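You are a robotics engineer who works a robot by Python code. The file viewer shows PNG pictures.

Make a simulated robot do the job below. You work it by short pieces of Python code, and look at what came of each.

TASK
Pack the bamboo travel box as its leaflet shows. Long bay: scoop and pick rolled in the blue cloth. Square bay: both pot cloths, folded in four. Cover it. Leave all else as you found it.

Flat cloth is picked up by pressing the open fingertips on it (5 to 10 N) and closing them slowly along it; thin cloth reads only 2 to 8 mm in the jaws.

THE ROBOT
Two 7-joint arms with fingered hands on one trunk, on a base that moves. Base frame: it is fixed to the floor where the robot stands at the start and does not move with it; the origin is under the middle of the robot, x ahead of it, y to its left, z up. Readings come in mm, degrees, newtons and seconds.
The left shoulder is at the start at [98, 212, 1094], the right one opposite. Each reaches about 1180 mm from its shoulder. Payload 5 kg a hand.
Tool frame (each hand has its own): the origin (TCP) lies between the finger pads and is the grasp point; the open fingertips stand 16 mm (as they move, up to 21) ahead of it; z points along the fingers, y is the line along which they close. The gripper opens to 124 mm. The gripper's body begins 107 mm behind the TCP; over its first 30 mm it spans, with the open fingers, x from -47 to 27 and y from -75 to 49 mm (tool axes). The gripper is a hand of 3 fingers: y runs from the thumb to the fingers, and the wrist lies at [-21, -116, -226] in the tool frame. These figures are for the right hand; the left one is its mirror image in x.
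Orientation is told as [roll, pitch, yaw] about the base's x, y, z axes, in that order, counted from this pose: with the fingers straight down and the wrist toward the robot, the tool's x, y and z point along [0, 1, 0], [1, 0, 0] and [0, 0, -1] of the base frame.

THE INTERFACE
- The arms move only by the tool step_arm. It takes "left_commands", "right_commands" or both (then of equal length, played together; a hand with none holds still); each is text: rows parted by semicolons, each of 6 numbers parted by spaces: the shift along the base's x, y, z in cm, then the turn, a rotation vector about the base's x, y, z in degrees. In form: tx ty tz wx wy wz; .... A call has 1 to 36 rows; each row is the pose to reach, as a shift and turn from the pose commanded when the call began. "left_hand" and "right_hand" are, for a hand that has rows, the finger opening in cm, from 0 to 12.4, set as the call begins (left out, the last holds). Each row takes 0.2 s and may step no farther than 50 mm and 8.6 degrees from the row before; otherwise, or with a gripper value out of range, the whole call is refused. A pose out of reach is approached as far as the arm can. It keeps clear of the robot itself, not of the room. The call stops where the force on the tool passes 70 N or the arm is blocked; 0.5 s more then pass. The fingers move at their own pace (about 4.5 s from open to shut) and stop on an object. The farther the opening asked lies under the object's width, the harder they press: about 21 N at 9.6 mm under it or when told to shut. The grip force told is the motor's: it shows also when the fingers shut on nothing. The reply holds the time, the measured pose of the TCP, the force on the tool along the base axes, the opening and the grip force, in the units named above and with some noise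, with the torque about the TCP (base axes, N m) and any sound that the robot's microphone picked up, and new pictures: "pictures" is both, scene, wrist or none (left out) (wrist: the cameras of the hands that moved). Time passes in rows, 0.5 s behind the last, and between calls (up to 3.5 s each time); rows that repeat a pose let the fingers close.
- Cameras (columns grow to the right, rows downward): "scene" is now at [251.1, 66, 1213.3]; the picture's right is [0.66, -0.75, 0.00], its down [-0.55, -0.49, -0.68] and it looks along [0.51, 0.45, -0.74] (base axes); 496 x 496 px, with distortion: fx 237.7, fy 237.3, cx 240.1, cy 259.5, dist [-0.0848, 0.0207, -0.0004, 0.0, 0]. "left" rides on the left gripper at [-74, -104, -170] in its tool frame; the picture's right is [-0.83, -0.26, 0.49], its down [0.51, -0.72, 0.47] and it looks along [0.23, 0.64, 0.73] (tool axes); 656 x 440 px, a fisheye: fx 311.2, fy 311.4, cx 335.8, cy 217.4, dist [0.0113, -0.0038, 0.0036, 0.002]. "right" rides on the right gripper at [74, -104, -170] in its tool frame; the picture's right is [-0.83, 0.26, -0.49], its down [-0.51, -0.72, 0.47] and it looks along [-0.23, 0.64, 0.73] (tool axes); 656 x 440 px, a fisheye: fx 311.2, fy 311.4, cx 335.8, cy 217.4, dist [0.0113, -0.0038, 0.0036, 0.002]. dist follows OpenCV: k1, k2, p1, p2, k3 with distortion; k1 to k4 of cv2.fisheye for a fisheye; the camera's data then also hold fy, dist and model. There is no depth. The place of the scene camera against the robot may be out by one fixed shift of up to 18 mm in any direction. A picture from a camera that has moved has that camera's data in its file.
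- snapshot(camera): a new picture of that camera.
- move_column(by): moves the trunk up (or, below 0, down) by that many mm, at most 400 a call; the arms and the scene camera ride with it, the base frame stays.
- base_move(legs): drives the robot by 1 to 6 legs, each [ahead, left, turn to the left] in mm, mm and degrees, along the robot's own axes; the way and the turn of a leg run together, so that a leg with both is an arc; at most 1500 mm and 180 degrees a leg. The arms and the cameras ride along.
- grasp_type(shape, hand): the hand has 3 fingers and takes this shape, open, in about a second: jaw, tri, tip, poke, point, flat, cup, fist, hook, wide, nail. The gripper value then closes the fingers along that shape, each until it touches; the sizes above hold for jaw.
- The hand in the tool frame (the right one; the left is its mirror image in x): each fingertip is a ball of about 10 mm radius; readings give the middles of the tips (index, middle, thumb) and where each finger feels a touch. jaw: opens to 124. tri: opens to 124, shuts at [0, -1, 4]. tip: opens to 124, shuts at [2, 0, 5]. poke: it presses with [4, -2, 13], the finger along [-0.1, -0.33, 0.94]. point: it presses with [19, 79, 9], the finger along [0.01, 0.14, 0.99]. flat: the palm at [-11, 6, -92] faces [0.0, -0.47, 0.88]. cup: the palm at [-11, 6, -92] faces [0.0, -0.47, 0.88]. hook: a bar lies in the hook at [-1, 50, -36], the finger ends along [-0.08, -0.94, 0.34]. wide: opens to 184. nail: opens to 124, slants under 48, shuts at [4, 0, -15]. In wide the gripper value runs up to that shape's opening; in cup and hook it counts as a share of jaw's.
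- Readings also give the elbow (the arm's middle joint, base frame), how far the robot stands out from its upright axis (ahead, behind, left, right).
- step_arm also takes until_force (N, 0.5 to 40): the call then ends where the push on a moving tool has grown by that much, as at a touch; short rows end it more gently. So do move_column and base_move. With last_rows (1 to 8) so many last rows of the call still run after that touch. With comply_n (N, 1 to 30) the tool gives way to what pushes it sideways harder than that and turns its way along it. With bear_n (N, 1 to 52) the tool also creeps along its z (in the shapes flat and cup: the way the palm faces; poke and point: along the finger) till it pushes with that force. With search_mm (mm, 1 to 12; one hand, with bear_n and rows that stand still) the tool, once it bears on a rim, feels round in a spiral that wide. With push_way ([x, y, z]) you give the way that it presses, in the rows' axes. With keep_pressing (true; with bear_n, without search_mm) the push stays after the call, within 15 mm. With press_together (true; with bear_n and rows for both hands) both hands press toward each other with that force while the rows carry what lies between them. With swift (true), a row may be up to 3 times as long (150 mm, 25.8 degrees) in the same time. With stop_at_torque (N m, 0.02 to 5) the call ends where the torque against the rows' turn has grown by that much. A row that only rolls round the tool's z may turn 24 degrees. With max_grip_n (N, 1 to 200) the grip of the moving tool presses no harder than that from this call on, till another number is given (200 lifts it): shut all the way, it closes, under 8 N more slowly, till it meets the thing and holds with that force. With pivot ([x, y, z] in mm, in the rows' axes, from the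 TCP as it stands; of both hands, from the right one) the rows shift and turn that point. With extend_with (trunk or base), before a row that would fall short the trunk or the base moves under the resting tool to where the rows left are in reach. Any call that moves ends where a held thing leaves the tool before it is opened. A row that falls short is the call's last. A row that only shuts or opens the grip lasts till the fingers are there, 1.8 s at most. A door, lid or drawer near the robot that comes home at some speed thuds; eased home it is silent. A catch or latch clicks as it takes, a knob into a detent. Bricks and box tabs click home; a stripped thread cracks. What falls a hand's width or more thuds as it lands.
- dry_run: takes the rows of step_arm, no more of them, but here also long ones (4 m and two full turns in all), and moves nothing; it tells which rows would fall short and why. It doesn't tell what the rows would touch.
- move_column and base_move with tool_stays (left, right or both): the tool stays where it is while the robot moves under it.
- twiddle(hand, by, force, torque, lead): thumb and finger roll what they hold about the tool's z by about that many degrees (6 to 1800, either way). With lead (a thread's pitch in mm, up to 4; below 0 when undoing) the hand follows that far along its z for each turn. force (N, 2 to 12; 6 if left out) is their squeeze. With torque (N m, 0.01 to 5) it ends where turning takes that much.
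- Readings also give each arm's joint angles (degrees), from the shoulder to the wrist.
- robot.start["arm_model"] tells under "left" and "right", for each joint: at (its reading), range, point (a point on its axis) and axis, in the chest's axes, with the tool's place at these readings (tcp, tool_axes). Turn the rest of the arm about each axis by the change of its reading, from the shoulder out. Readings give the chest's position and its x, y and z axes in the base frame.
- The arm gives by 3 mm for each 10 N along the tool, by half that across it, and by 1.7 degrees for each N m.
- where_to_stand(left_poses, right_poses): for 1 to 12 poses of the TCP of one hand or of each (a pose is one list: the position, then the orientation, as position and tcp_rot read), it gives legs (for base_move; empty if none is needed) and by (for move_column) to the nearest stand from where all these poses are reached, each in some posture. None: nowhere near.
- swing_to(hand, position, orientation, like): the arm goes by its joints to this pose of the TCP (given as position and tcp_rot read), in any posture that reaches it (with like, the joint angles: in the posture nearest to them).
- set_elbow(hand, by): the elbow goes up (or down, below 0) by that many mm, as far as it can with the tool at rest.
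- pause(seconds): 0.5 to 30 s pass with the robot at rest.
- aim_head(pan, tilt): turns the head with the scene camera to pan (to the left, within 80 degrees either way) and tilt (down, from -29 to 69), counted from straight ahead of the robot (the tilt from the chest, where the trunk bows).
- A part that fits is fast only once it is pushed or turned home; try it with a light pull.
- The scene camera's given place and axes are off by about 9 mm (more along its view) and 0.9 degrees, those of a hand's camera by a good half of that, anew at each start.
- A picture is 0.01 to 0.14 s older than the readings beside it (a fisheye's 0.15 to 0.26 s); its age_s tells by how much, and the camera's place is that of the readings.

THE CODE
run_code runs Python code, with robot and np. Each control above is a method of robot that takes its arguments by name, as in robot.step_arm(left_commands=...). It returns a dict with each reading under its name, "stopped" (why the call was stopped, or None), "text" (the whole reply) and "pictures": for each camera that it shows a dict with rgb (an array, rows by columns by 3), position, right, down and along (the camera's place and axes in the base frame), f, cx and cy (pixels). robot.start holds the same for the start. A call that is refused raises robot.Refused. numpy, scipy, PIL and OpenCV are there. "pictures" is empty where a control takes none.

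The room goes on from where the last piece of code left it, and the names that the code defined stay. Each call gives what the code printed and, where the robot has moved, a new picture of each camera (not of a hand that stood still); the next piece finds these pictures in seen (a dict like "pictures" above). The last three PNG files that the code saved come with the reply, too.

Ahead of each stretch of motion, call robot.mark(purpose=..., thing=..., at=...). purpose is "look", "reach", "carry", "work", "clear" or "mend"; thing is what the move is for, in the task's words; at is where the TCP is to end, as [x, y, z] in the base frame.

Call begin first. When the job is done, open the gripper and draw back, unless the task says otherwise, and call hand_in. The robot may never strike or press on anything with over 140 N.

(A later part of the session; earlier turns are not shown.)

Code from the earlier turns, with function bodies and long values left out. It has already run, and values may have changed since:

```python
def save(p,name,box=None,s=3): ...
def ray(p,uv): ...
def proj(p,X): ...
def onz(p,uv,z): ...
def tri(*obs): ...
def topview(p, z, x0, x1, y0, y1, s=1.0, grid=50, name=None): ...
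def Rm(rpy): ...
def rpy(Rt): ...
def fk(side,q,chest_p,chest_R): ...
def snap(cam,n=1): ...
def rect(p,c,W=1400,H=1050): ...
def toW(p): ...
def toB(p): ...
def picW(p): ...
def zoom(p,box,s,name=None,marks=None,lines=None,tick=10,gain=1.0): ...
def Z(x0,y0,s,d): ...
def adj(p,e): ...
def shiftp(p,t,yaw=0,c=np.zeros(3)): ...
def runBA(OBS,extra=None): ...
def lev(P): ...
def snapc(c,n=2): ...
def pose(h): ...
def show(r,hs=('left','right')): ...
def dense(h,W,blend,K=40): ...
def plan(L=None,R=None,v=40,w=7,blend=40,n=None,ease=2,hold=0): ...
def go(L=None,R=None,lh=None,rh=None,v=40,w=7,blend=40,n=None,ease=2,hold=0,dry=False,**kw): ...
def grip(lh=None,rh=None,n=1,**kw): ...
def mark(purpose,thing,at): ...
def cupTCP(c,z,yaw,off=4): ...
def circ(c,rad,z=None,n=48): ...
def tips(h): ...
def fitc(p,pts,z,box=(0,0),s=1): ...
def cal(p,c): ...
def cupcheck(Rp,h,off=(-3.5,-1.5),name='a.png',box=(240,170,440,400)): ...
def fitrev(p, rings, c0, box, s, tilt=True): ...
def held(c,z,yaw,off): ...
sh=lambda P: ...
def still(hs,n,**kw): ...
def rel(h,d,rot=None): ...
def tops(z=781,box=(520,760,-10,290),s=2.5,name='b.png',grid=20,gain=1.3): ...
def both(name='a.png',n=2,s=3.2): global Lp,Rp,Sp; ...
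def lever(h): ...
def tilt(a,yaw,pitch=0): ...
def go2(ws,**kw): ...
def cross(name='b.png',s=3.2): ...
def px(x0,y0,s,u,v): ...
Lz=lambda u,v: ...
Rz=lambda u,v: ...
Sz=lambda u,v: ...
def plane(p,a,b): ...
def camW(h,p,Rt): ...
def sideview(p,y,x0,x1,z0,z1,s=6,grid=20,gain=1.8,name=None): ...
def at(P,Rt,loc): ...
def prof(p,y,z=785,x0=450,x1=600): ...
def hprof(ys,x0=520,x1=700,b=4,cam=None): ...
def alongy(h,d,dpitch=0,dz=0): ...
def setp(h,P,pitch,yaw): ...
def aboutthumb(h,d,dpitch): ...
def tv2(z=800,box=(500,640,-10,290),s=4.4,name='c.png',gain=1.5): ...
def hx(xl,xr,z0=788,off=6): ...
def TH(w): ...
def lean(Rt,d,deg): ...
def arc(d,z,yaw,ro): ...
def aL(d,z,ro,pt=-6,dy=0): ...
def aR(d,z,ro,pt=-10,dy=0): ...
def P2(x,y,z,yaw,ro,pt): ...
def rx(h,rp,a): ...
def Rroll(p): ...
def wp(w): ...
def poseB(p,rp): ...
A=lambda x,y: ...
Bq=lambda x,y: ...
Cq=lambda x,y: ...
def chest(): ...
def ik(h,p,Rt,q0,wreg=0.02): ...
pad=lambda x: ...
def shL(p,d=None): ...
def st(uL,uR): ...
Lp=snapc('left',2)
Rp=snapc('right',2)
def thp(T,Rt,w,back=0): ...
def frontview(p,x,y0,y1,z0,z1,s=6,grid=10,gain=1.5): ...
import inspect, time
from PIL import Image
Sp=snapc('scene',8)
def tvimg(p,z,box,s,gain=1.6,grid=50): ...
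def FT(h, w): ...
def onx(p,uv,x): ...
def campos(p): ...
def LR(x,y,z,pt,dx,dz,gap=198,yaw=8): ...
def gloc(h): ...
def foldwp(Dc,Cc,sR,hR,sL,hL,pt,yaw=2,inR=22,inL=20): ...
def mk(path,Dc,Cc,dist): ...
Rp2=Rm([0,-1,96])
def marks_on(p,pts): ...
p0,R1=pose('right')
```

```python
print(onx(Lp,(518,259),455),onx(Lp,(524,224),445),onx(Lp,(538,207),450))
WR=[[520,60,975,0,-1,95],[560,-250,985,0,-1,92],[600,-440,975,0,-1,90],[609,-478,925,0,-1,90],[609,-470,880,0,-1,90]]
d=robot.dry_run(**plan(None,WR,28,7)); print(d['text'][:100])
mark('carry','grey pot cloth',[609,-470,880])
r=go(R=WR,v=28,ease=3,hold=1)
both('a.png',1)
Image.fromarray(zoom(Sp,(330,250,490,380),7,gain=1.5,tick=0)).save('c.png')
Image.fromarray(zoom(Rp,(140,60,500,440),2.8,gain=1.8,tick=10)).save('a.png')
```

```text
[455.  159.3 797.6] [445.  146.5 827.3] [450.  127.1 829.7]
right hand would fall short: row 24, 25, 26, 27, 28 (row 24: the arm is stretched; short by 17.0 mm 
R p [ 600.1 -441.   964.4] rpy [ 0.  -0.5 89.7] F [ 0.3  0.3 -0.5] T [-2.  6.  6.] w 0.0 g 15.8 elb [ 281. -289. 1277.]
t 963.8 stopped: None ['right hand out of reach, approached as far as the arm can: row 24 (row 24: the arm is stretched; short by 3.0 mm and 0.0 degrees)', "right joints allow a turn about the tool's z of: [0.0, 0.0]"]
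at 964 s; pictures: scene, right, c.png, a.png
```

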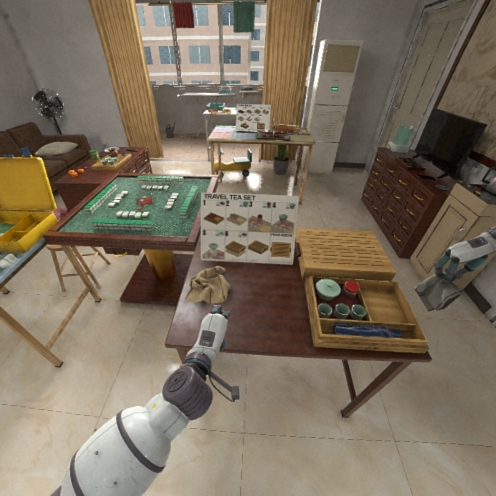

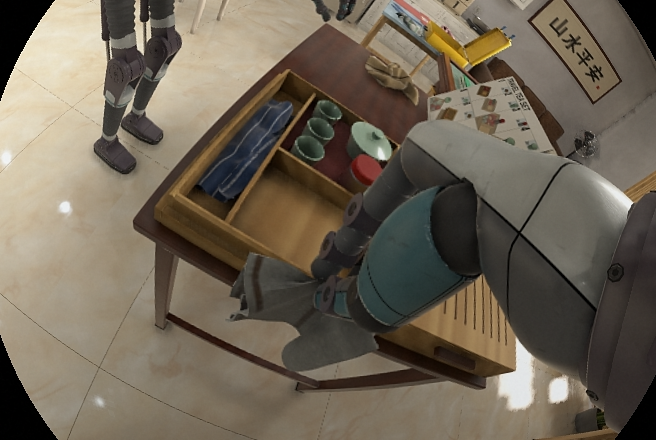

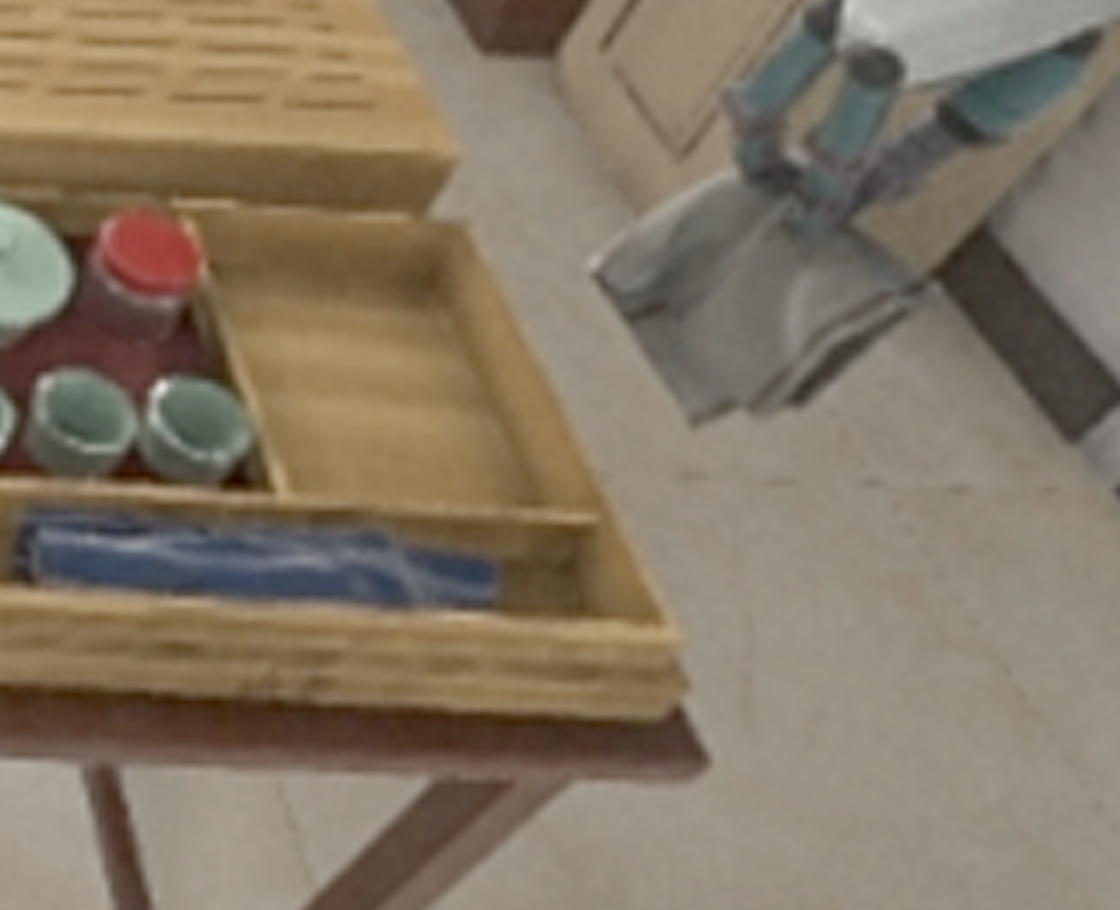

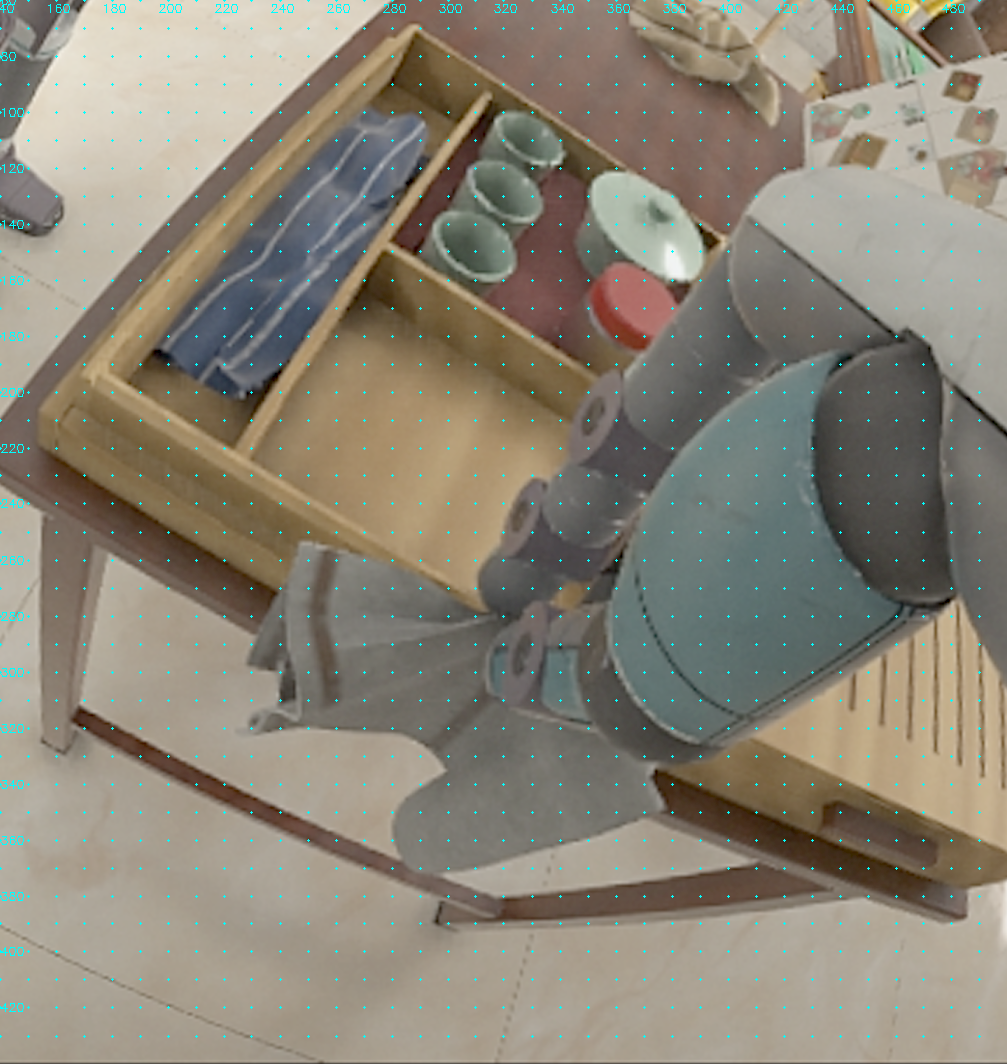

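```python
mark('carry','grey pot cloth',[600,-441,964])
r=robot.base_move(legs=[[0,-130,0]],tool_stays='right'); show(r)
def safe(WL=None,WR=None,v=28,w=7):
    t=robot.dry_run(**plan(WL,WR,v,w))['text']
    ok=t.startswith('every row is in reach')
    if not ok: print('NOT OK:',t[:400])
    return ok
WR=[[607,-472,935,0,-1,90],[609,-468,885,0,-1,90]]
print(safe(None,WR))
```

```text
L p [432.3 285.8 878.1] rpy [ -0.1 -40.   -3.9] F [0.8 0.3 0.7] T [ -0.  19. -14.] w 18.6 g 0.1 elb [-144.  601.  934.]
R p [ 600.4 -441.3  964.1] rpy [ 0.  -1.  89.7] F [ 0.5  0.2 -0.5] T [-2.  8.  8.] w 0.0 g 16.1 elb [ 292. -278. 1277.]
t 966.2 stopped: None ['cut short: leg 1']
NOT OK: right hand would fall short: row 2, 3, 4, 5, 6 (row 2: the arm is stretched; short by 19.0 mm and 0.0 degrees; the last pose is in reach with the trunk moved by -50.0 mm; with extend_with the robot looks for a place from which the rows are in reach)
right fingertips at the last pose, as now bent (base frame): [[293.0, 556.0, 881.0], [298.0, 531.0, 882.0], [277.0, 543.0, 881.0]]
False
at 966 s; pictures: scene, left
```

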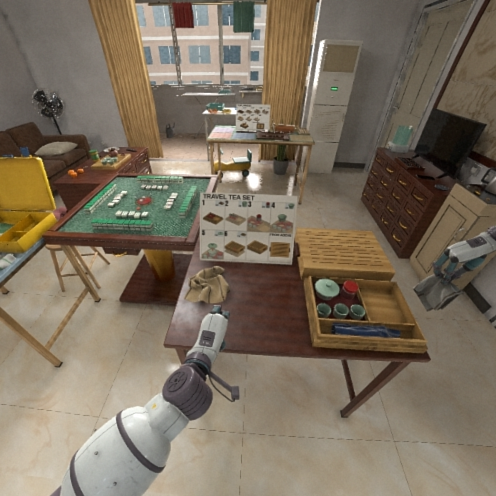

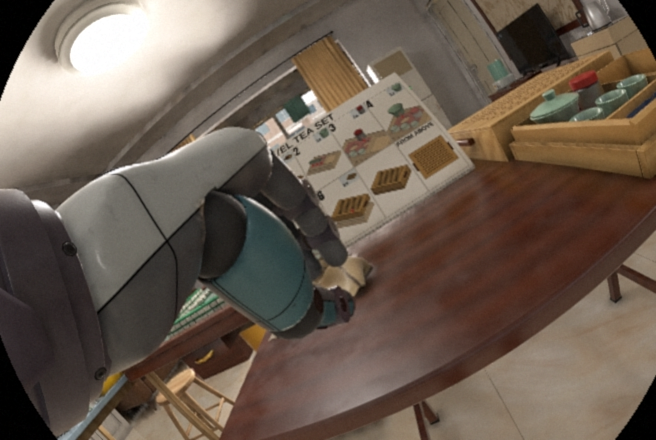

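```python
print(r['text'])
```

```text
time_s: 966.2
left_position: [993.2, 872.8, 878.1]
left_tcp_rot: [-0.1, -40.0, -82.1]
left_wrist_force: [0.5, -0.7, 0.7]
left_ft_torque: [0.19, 0.04, -0.14]
left_gripper_width: 18.6
left_gripper_force: 0.1
left_shape: jaw
left_fingertips: [[-7.8, 17.9, 4.7], [16.3, 19.0, 5.7], [0.2, -20.1, 3.1]]
left_joint angles: [-0.5, 26.2, -31.8, 123.0, -41.6, -42.5, 59.4]
left_elbow: [1183.8, 1500.9, 934.0]
right_position: [315.8, 559.5, 964.1]
right_tcp_rot: [0.0, -1.0, 11.5]
right_wrist_force: [0.3, -0.4, -0.5]
right_ft_torque: [0.07, 0.04, 0.08]
right_gripper_width: 0.0
right_gripper_force: 16.1
right_shape: jaw
right_fingertips: [[10.2, 3.0, 4.4], [-16.2, 2.8, 3.5], [-0.8, -15.7, 4.7]]
right_joint angles: [84.5, 37.3, -78.9, 2.1, 118.2, -101.2, -125.7]
right_elbow: [412.8, 895.1, 1277.1]
trunk travel left (down, up): [-554.0, 9.0]
robot x, y, heading: [791.4, 1388.7, -78.0]
stands out: [790.0, 260.0, 490.0, 830.0]
chest position: [790.7, 1394.3, 1374.3]
chest axes: [[0.2038, -0.9663, -0.157], [0.9785, 0.2063, 0.0004], [0.032, -0.1537, 0.9876]]
head pan, tilt: [5.0, 41.9]
cut short: leg 1
at 966 s; pictures: none, as the robot has not moved
```

```python
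mark('carry','grey pot cloth',[600,-556,964])
r=robot.base_move(legs=[[0,-115,0]]); show(r)
WR=[[606,-500,925,0,-1,90],[609,-465,885,0,-1,90]]
print(safe(None,WR))
print(safe(None,WR+[[609,-400,872,0,-1,90],[609,-270,820,0,-1,90]]))
```

```text
L p [432.3 173.3 878.1] rpy [ -0.3 -40.1  -3.8] F [0.8 0.3 0.8] T [ -1.  21. -12.] w 18.6 g 0.1 elb [-143.  487.  935.]
R p [ 601.  -553.2  965.9] rpy [-0.1 -1.  89.7] F [ 0.6  0.5 -0.1] T [-7. 10.  9.] w 0.0 g 15.9 elb [ 292. -392. 1277.]
t 968.6 stopped: None []
NOT OK: right hand would fall short: row 2, 3, 4, 5, 6, 7 (row 2: joint 4 at its end (1 is at the shoulder); short by 10.0 mm and 0.0 degrees; another posture of the arm reaches the last pose; with extend_with the robot looks for a place from which the rows are in reach)
right fingertips at the last pose, as now bent (base frame): [[294.0, 556.0, 879.0], [299.0, 531.0, 880.0], [278.0, 543.0, 880.0]]
False
NOT OK: right hand would fall short: row 2, 3, 4, 5, 6, 7, 8, 9, 10, 11, 12, 13, 14 (row 2: joint 4 at its end (1 is at the shoulder); short by 19.0 mm and 0.0 degrees; another posture of the arm reaches the last pose; with extend_with the robot looks for a place from which the rows are in reach)
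right fingertips at the last pose, as now bent (base frame): [[485.0, 596.0, 814.0], [490.0, 571.0, 815.0], [4
False
at 969 s; pictures: scene, right, left
```

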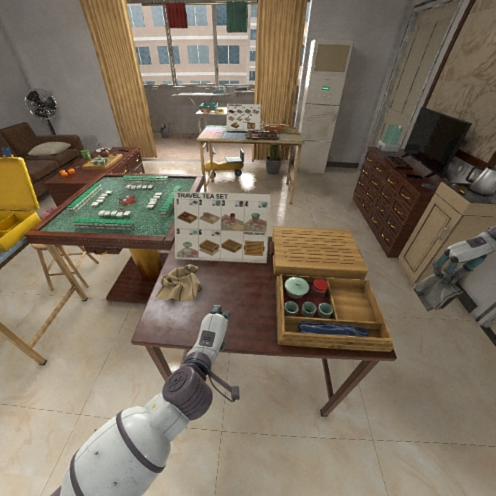

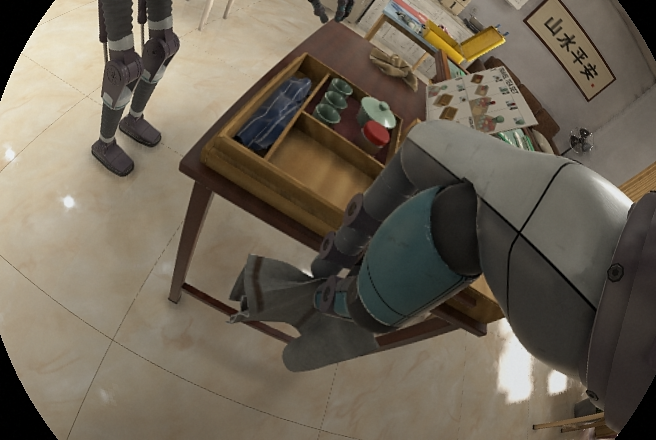

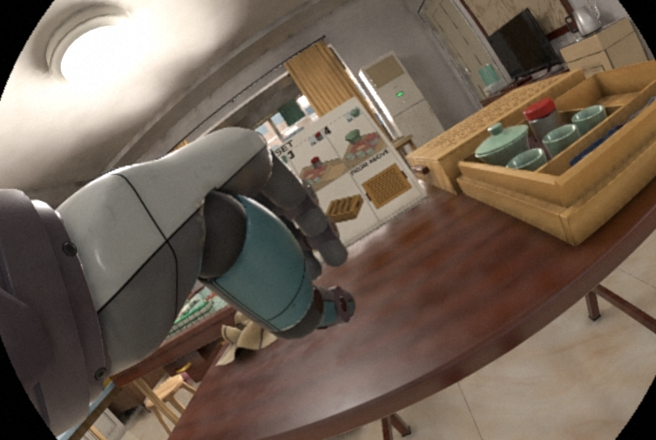

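```python
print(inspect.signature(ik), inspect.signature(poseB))
q=np.array(r['right_joint angles'] if 'right_joint angles' in r else r['right_joint_angles']); print(q)
print([ (j.get('range')) for j in robot.start['arm_model']['right']['joints']] if 'joints' in robot.start['arm_model']['right'] else robot.start['arm_model']['right'].keys())
for q4 in (30,45):
    q0=q.copy(); q0[3]=q4
    try: print(ik('right',np.array([607,-485,925.]),Rm([0,-1,90]),q0))
    except Exception as e: print(e)
```

```text
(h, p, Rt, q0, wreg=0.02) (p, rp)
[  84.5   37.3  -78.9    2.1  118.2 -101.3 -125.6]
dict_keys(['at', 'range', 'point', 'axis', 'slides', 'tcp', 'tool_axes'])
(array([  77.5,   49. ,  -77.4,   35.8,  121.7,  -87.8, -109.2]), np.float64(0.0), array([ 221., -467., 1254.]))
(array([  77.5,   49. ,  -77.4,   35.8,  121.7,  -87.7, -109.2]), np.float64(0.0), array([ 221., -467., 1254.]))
at 969 s; pictures: none, as the robot has not moved
```

```python
print(robot.start['arm_model']['right']['range'])
pb=poseB([607,-485,925],[0,-1,90]); print(pb)
mark('carry','grey pot cloth',[607,-485,925])
r=robot.swing_to(hand='right',position=list(pb[:3]),orientation=list(pb[3:]),like=[77.5,49,-77.4,35.8,121.7,-87.8,-109.2]); show(r,('right',))
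print(r['right_joint angles'])
WR=[[609,-460,885,0,-1,90],[609,-400,872,0,-1,90],[609,-270,820,0,-1,90]]
print(safe(None,WR))
both('a.png',1)
Image.fromarray(zoom(Sp,(270,240,440,380),6.5,gain=1.5,tick=0)).save('c.png')
Image.fromarray(zoom(Rp,(140,60,500,440),2.8,gain=1.8,tick=10)).save('a.png')
```

```text
[[-66.0, 170.0], [-23.0, 147.0], [-147.0, 147.0], [2.0, 144.0], [-164.0, 164.0], [-115.0, 115.0], [-172.0, 172.0]]
[274.37841991854947, 544.146909878389, 925.0, 7.951386703658792e-16, -0.9999999999999887, 11.799999999999985]
R p [ 606.8 -485.   925.7] rpy [ 0.1 -1.  90. ] F [ 0.3  0.4 -0.5] T [-5.  5.  8.] w 0.0 g 16.3 elb [ 218. -469. 1247.]
t 970.9 stopped: None []
[75.7, 48.9, -72.0, 36.7, 117.5, -88.7, -108.0]
True
at 972 s; pictures: scene, right, c.png, a.png
```

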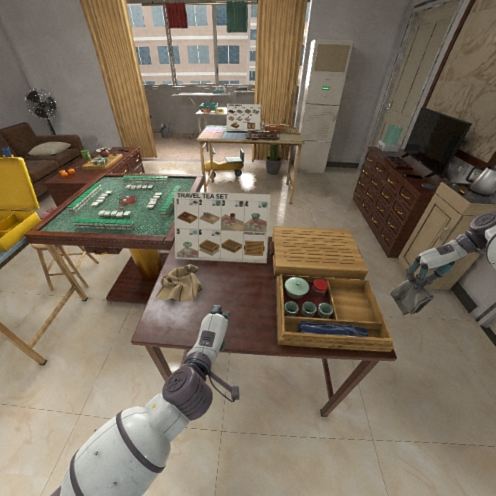

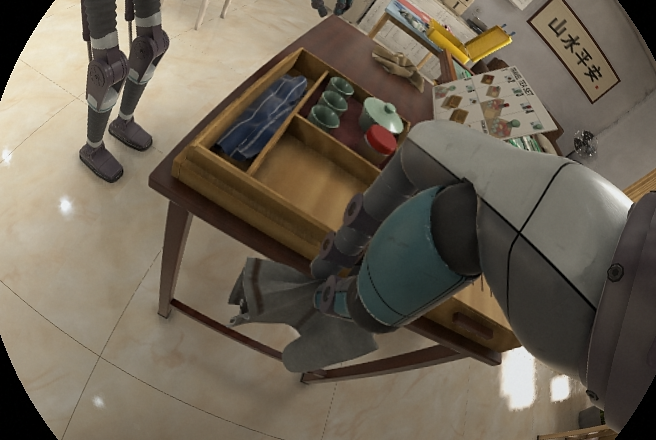

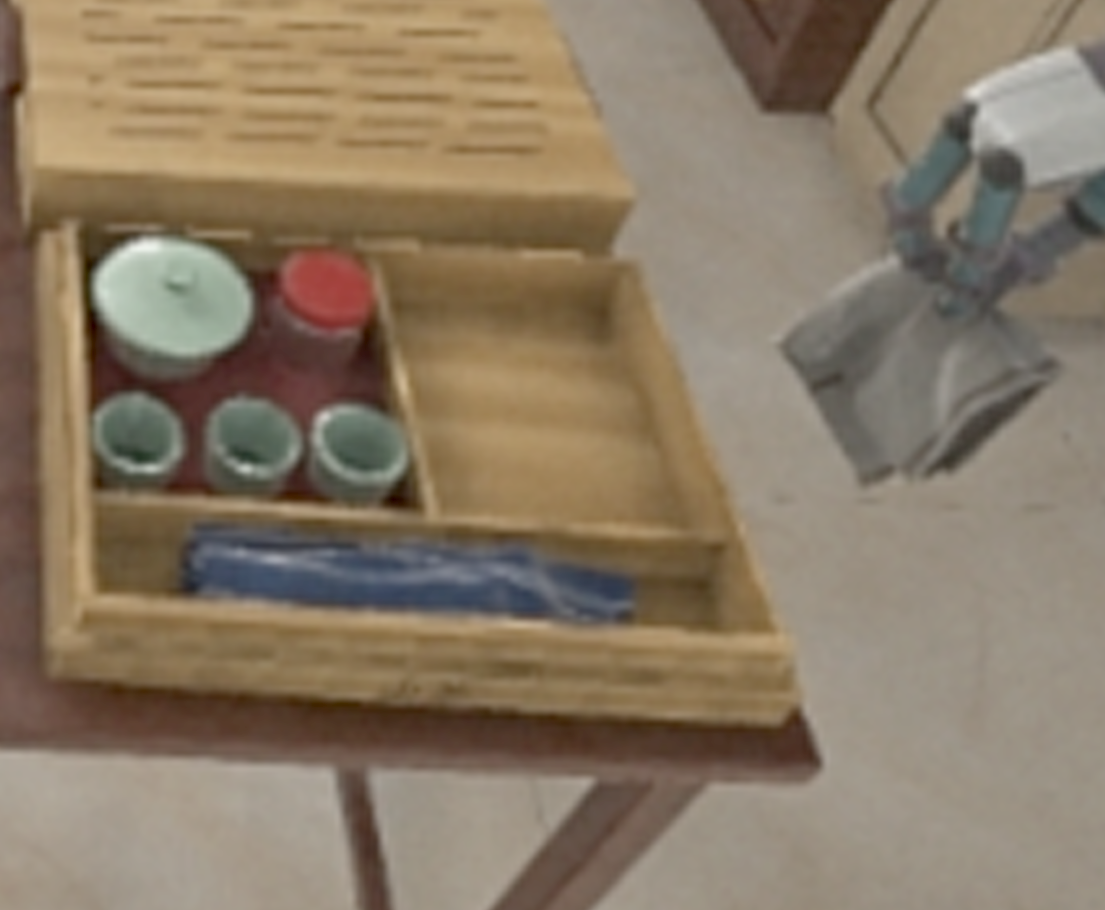

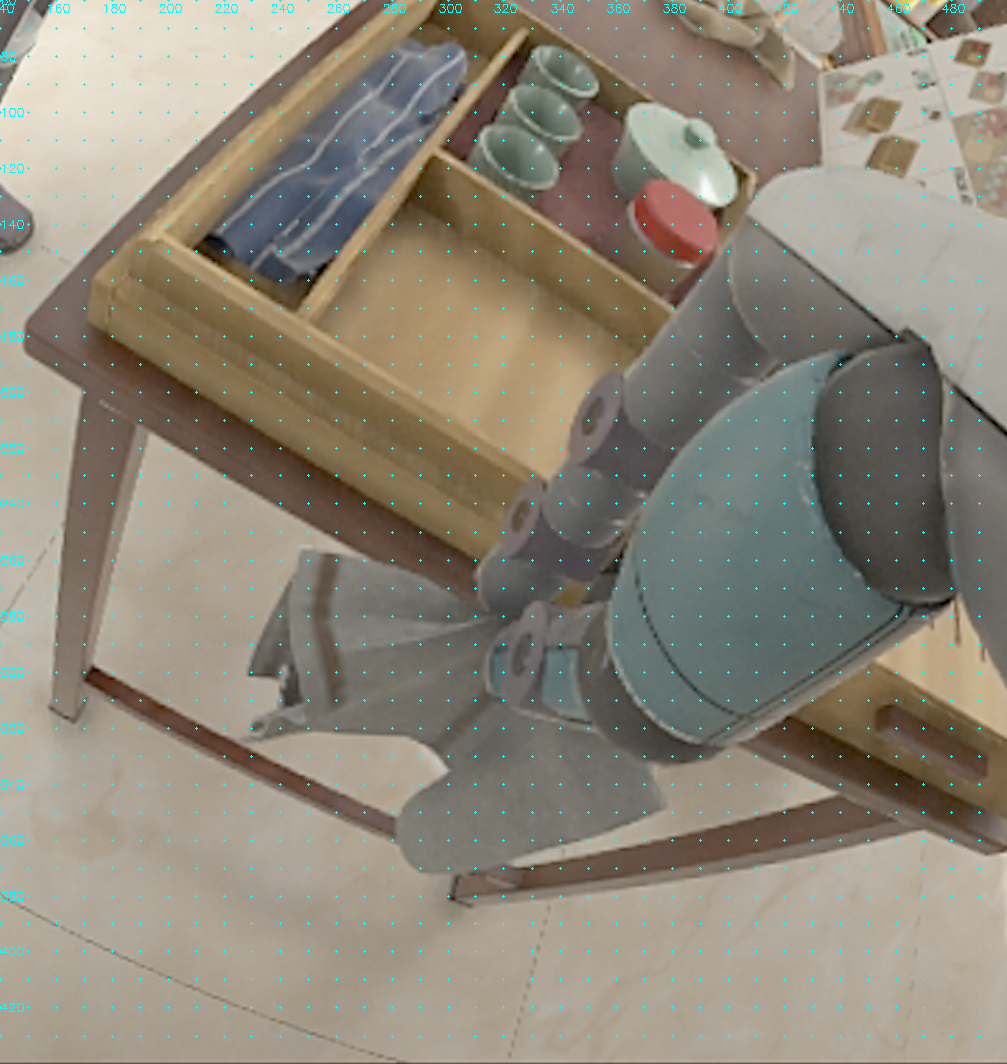

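```python
print(onz(Rp,(296,113),824),onz(Rp,(249,173),826),onz(Rp,(380,170),824))
WR=[[608,-468,885,0,-1,90],[608,-425,868,0,-1,90],[608,-370,862,0,-1,90],[608,-315,852,0,-1,90]]
mark('carry','grey pot cloth',[608,-268,815])
if safe(None,WR,12):
    r=go(R=WR,v=12,blend=20)
both('a.png',2)
Image.fromarray(zoom(Sp,(310,260,410,350),10,gain=1.5,tick=0)).save('c.png')
Image.fromarray(zoom(Rp,(140,120,460,440),3,gain=1.8,tick=10)).save('a.png')
```

```text
[ 510.4 -212.   824. ] [ 507.5 -362.8  826. ] [ 665.4 -215.3  824. ]
R p [ 608.4 -315.5  851.7] rpy [ 0.  -1.1 90. ] F [ 0.7  0.1 -0.3] T [-2. 12.  9.] w 0.0 g 16.4 elb [ 207. -461. 1203.]
t 976.2 stopped: None ["right joints allow a turn about the tool's z of: [60.0, -90.0]"]
at 977 s; pictures: scene, right, c.png, a.png
```

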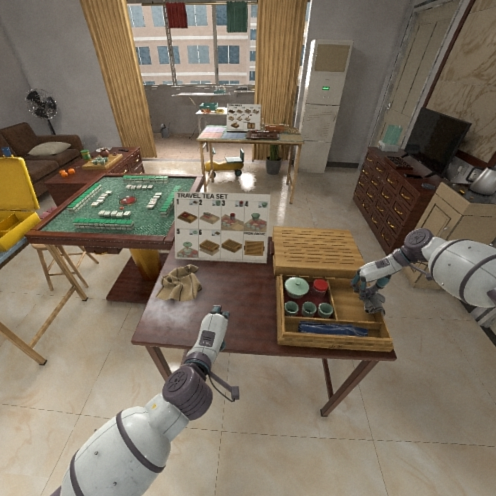

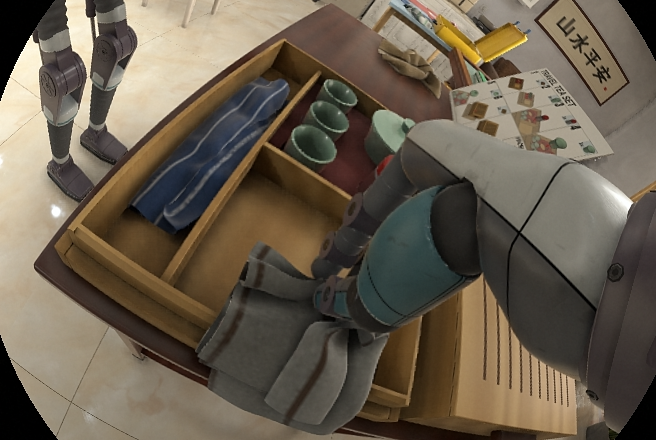

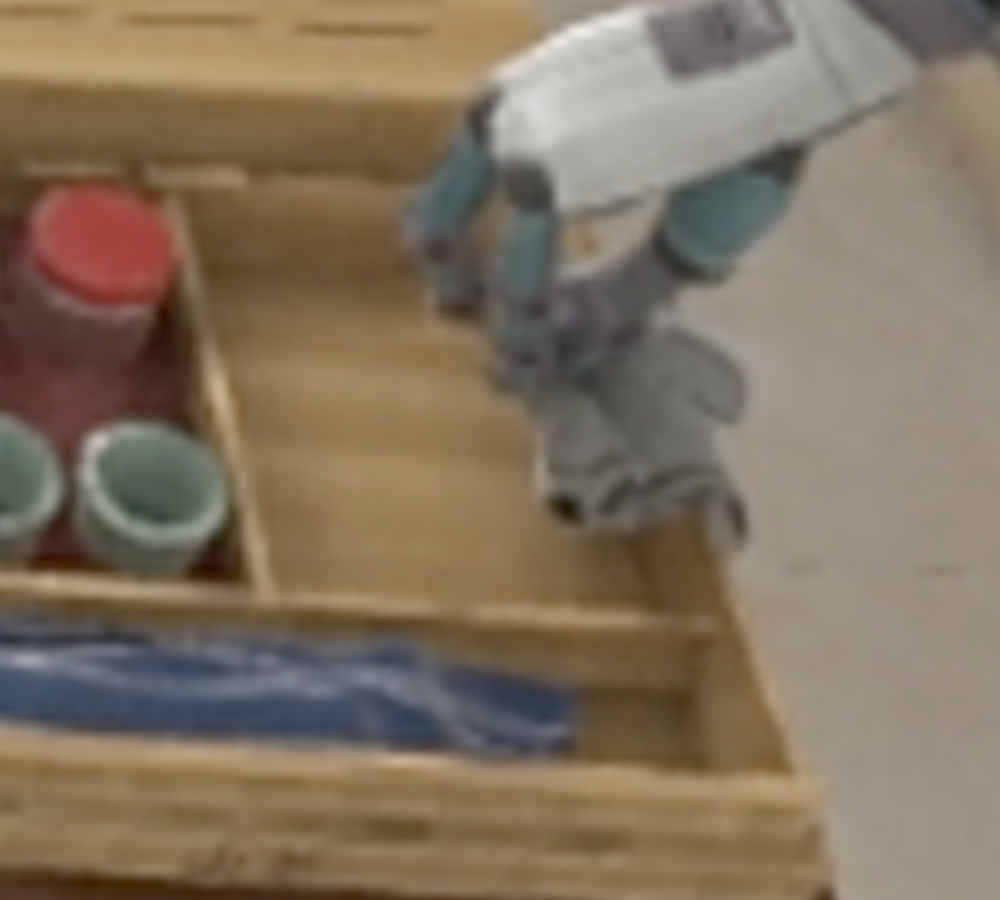

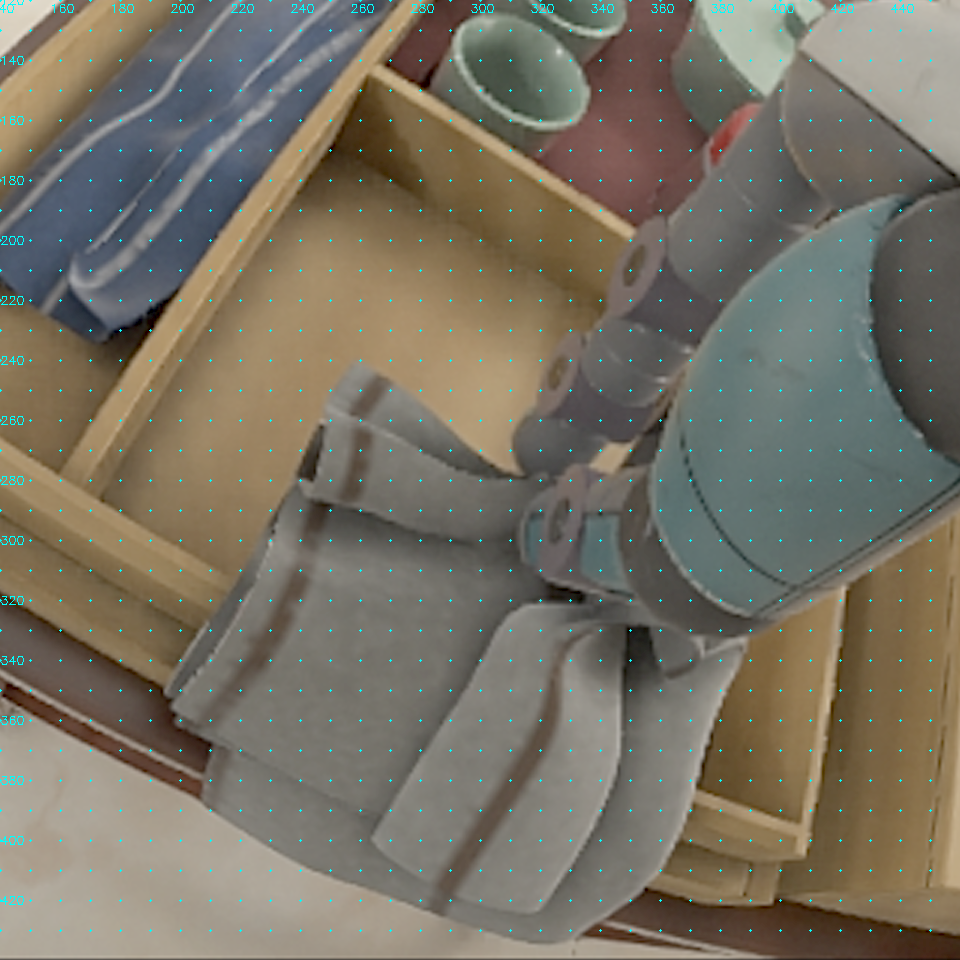

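```python
WR=[[606,-285,842,0,-1,90],[605,-266,824,0,-1,90]]
if safe(None,WR,10):
    r=go(R=WR,v=9,blend=20,until_force=4)
print(tips('right'))
both('a.png',2)
Image.fromarray(zoom(Sp,(310,260,410,350),10,gain=1.5,tick=0)).save('c.png')
Image.fromarray(zoom(Rp,(140,120,460,440),3,gain=1.8,tick=10)).save('a.png')
```

```text
R p [ 604.7 -265.6  823.2] rpy [-0.1 -1.1 90. ] F [ 0.5  0.1 -0.2] T [-2.  9.  8.] w 0.0 g 16.2 elb [ 211. -449. 1189.]
t 979.5 stopped: None ["right joints allow a turn about the tool's z of: [50.0, -90.0]"]
[[ 594.5 -262.5  818.8]
 [ 620.9 -262.7  819.8]
 [ 605.5 -281.2  818.2]]
at 980 s; pictures: scene, right, c.png, a.png
```

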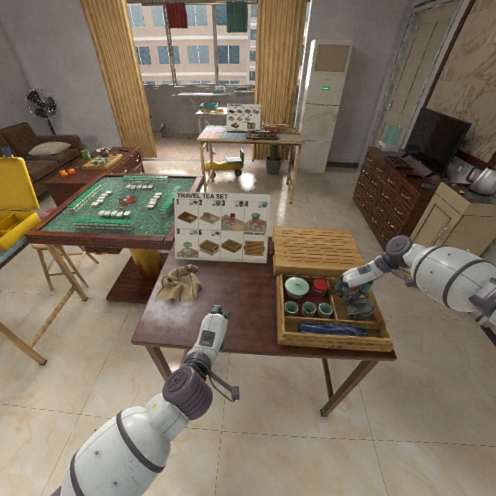

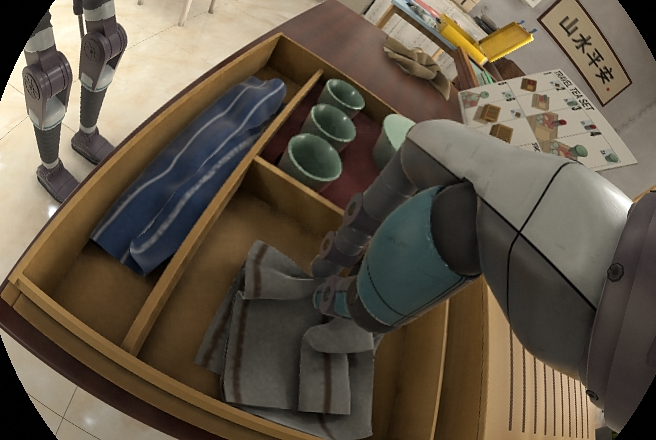

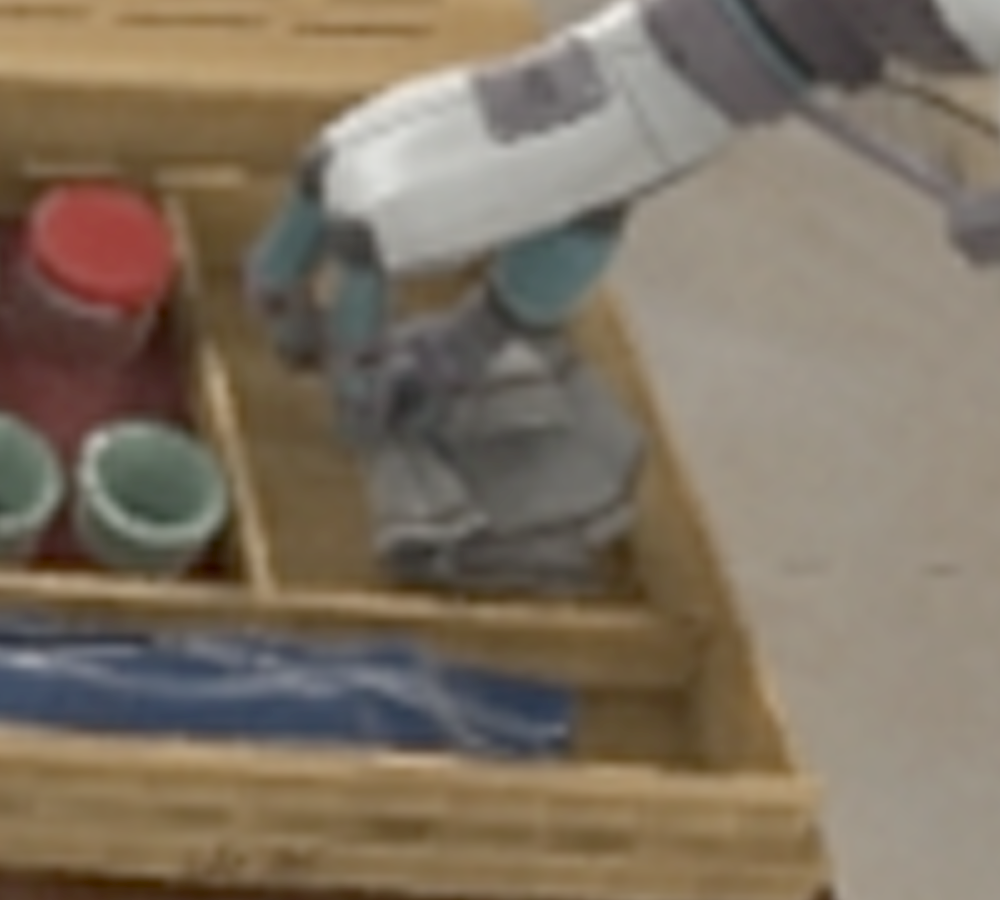

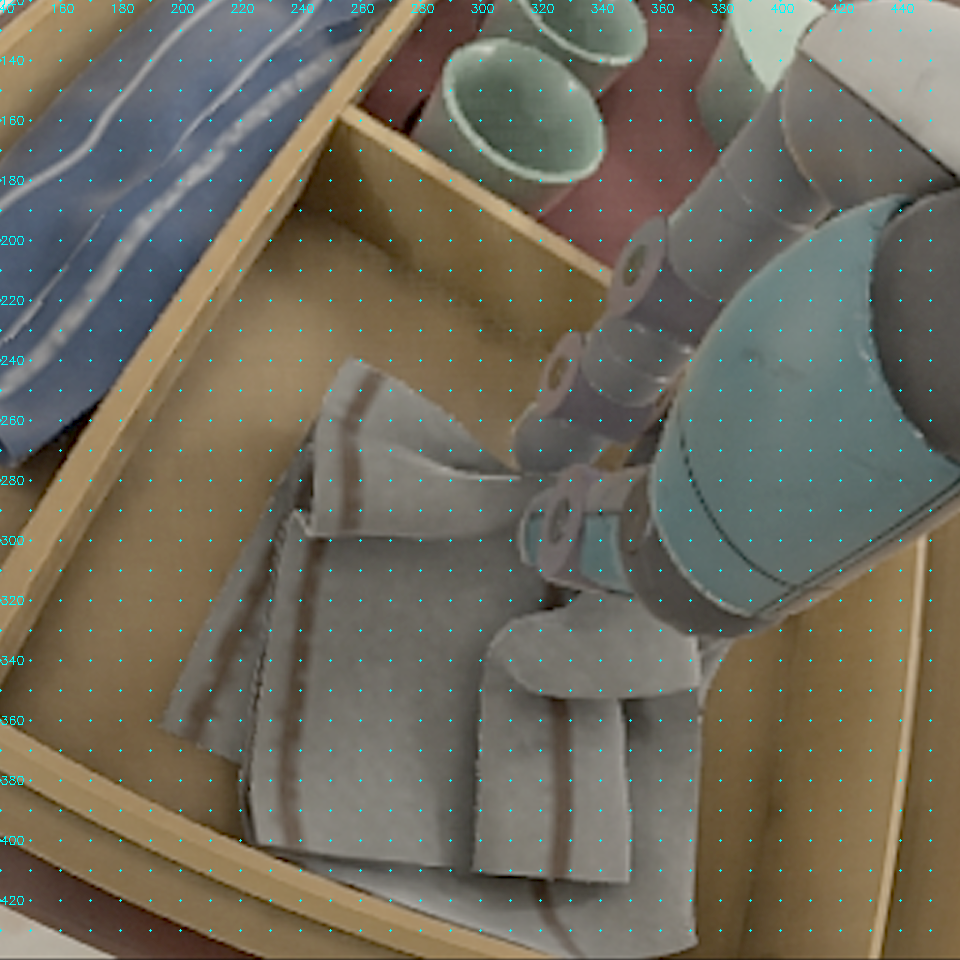

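```python
mark('clear','grey pot cloth',[600,-275,900])
r=go(R=[[605,-266,824,0,-1,90],[605,-267,832,0,-1,90]],n=3,ease=0,rh=30)
r=go(R=[[603,-268,860,0,-1,90],[590,-300,915,0,-1,90]],v=20,ease=1,rh=40)
both('a.png',3)
Image.fromarray(zoom(Sp,(310,260,410,350),10,gain=1.5,tick=0)).save('c.png')
Image.fromarray(zoom(Rp,(180,150,440,410),3.8,gain=1.8,tick=10)).save('a.png')
```

```text
R p [ 605.7 -266.8  832.1] rpy [-0.1 -0.7 90. ] F [ 0.4  0.5 -0.4] T [-5.  7.  6.] w 29.7 g 0.1 elb [ 210. -452. 1193.]
t 981.4 stopped: None ["right joints allow a turn about the tool's z of: [50.0, -100.0]"]
R p [ 589.3 -300.6  915.4] rpy [ 0.  -1.1 90. ] F [ 0.5  0.1 -0.2] T [1. 8. 6.] w 39.1 g 0.0 elb [ 184. -493. 1232.]
t 983.0 stopped: None ["right joints allow a turn about the tool's z of: [230.0, -100.0]"]
at 983 s; pictures: scene, right, c.png, a.png
```

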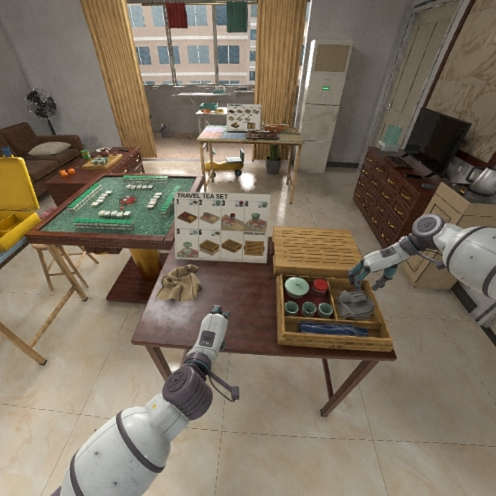

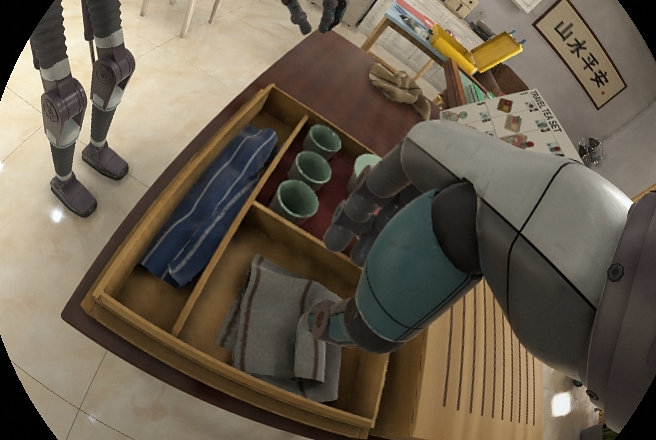

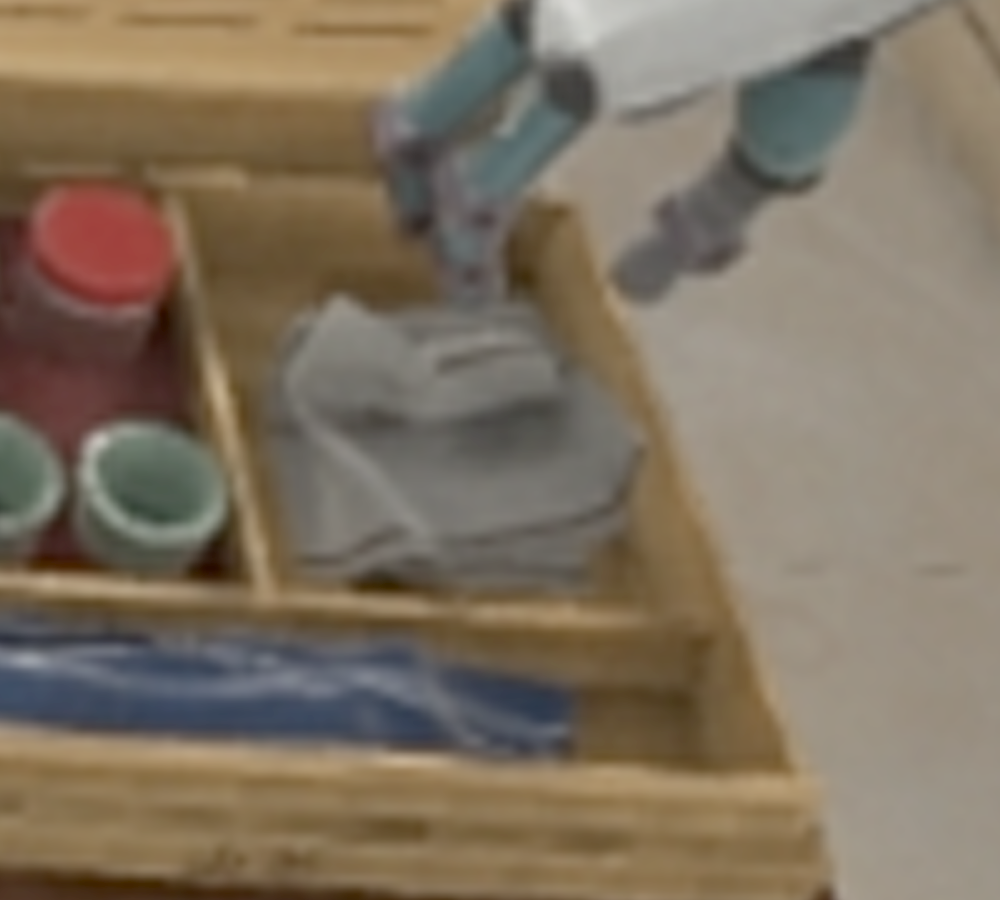

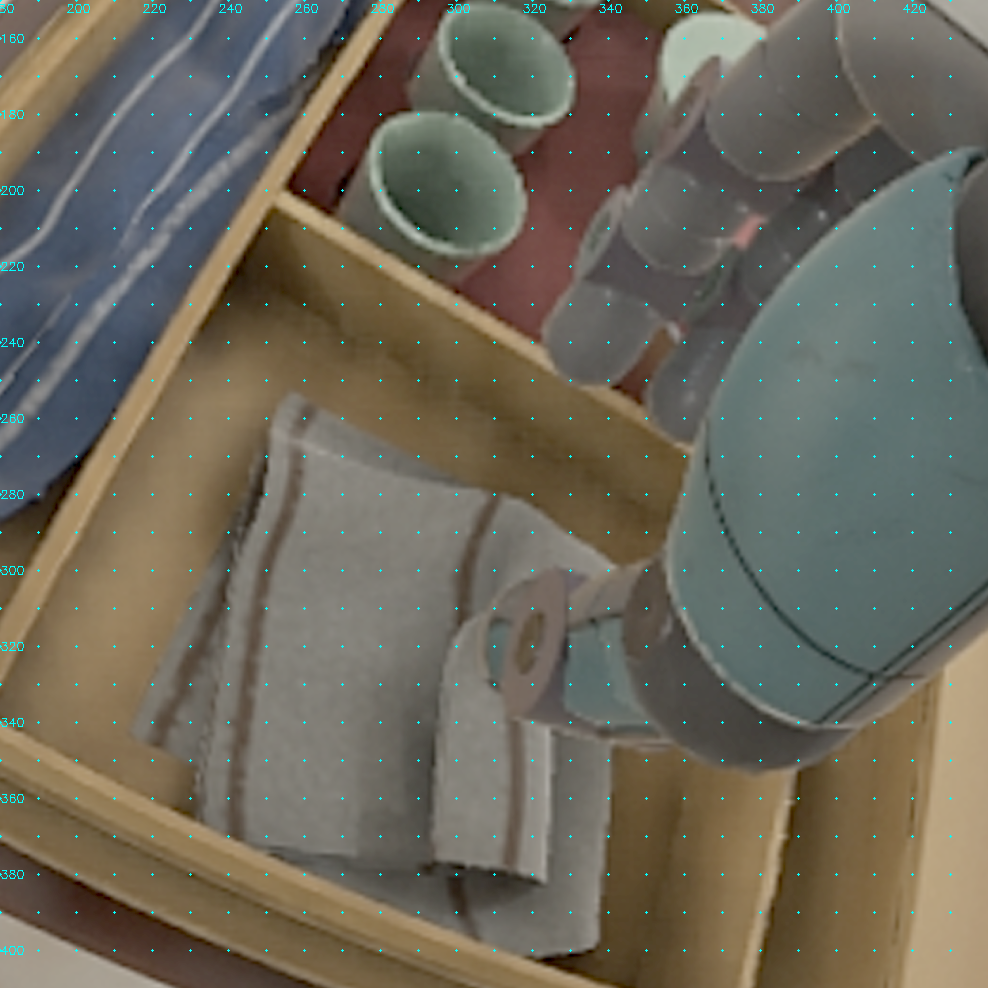

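```python
Sp=snapc('scene',8)
Image.fromarray(tvimg(Rp,797,(490,710,-385,-200),4.6,grid=20,gain=1.7)).save('a.png')
Image.fromarray(tvimg(Sp,797,(490,710,-385,-200),4.6,grid=20,gain=1.5)).save('b.png')
Image.fromarray(zoom(Lp,(480,60,656,200),6,gain=1.6,tick=0)).save('c.png')
R983,S983=Rp,Sp
```

```text
at 983 s; pictures: a.png, b.png, c.png
```

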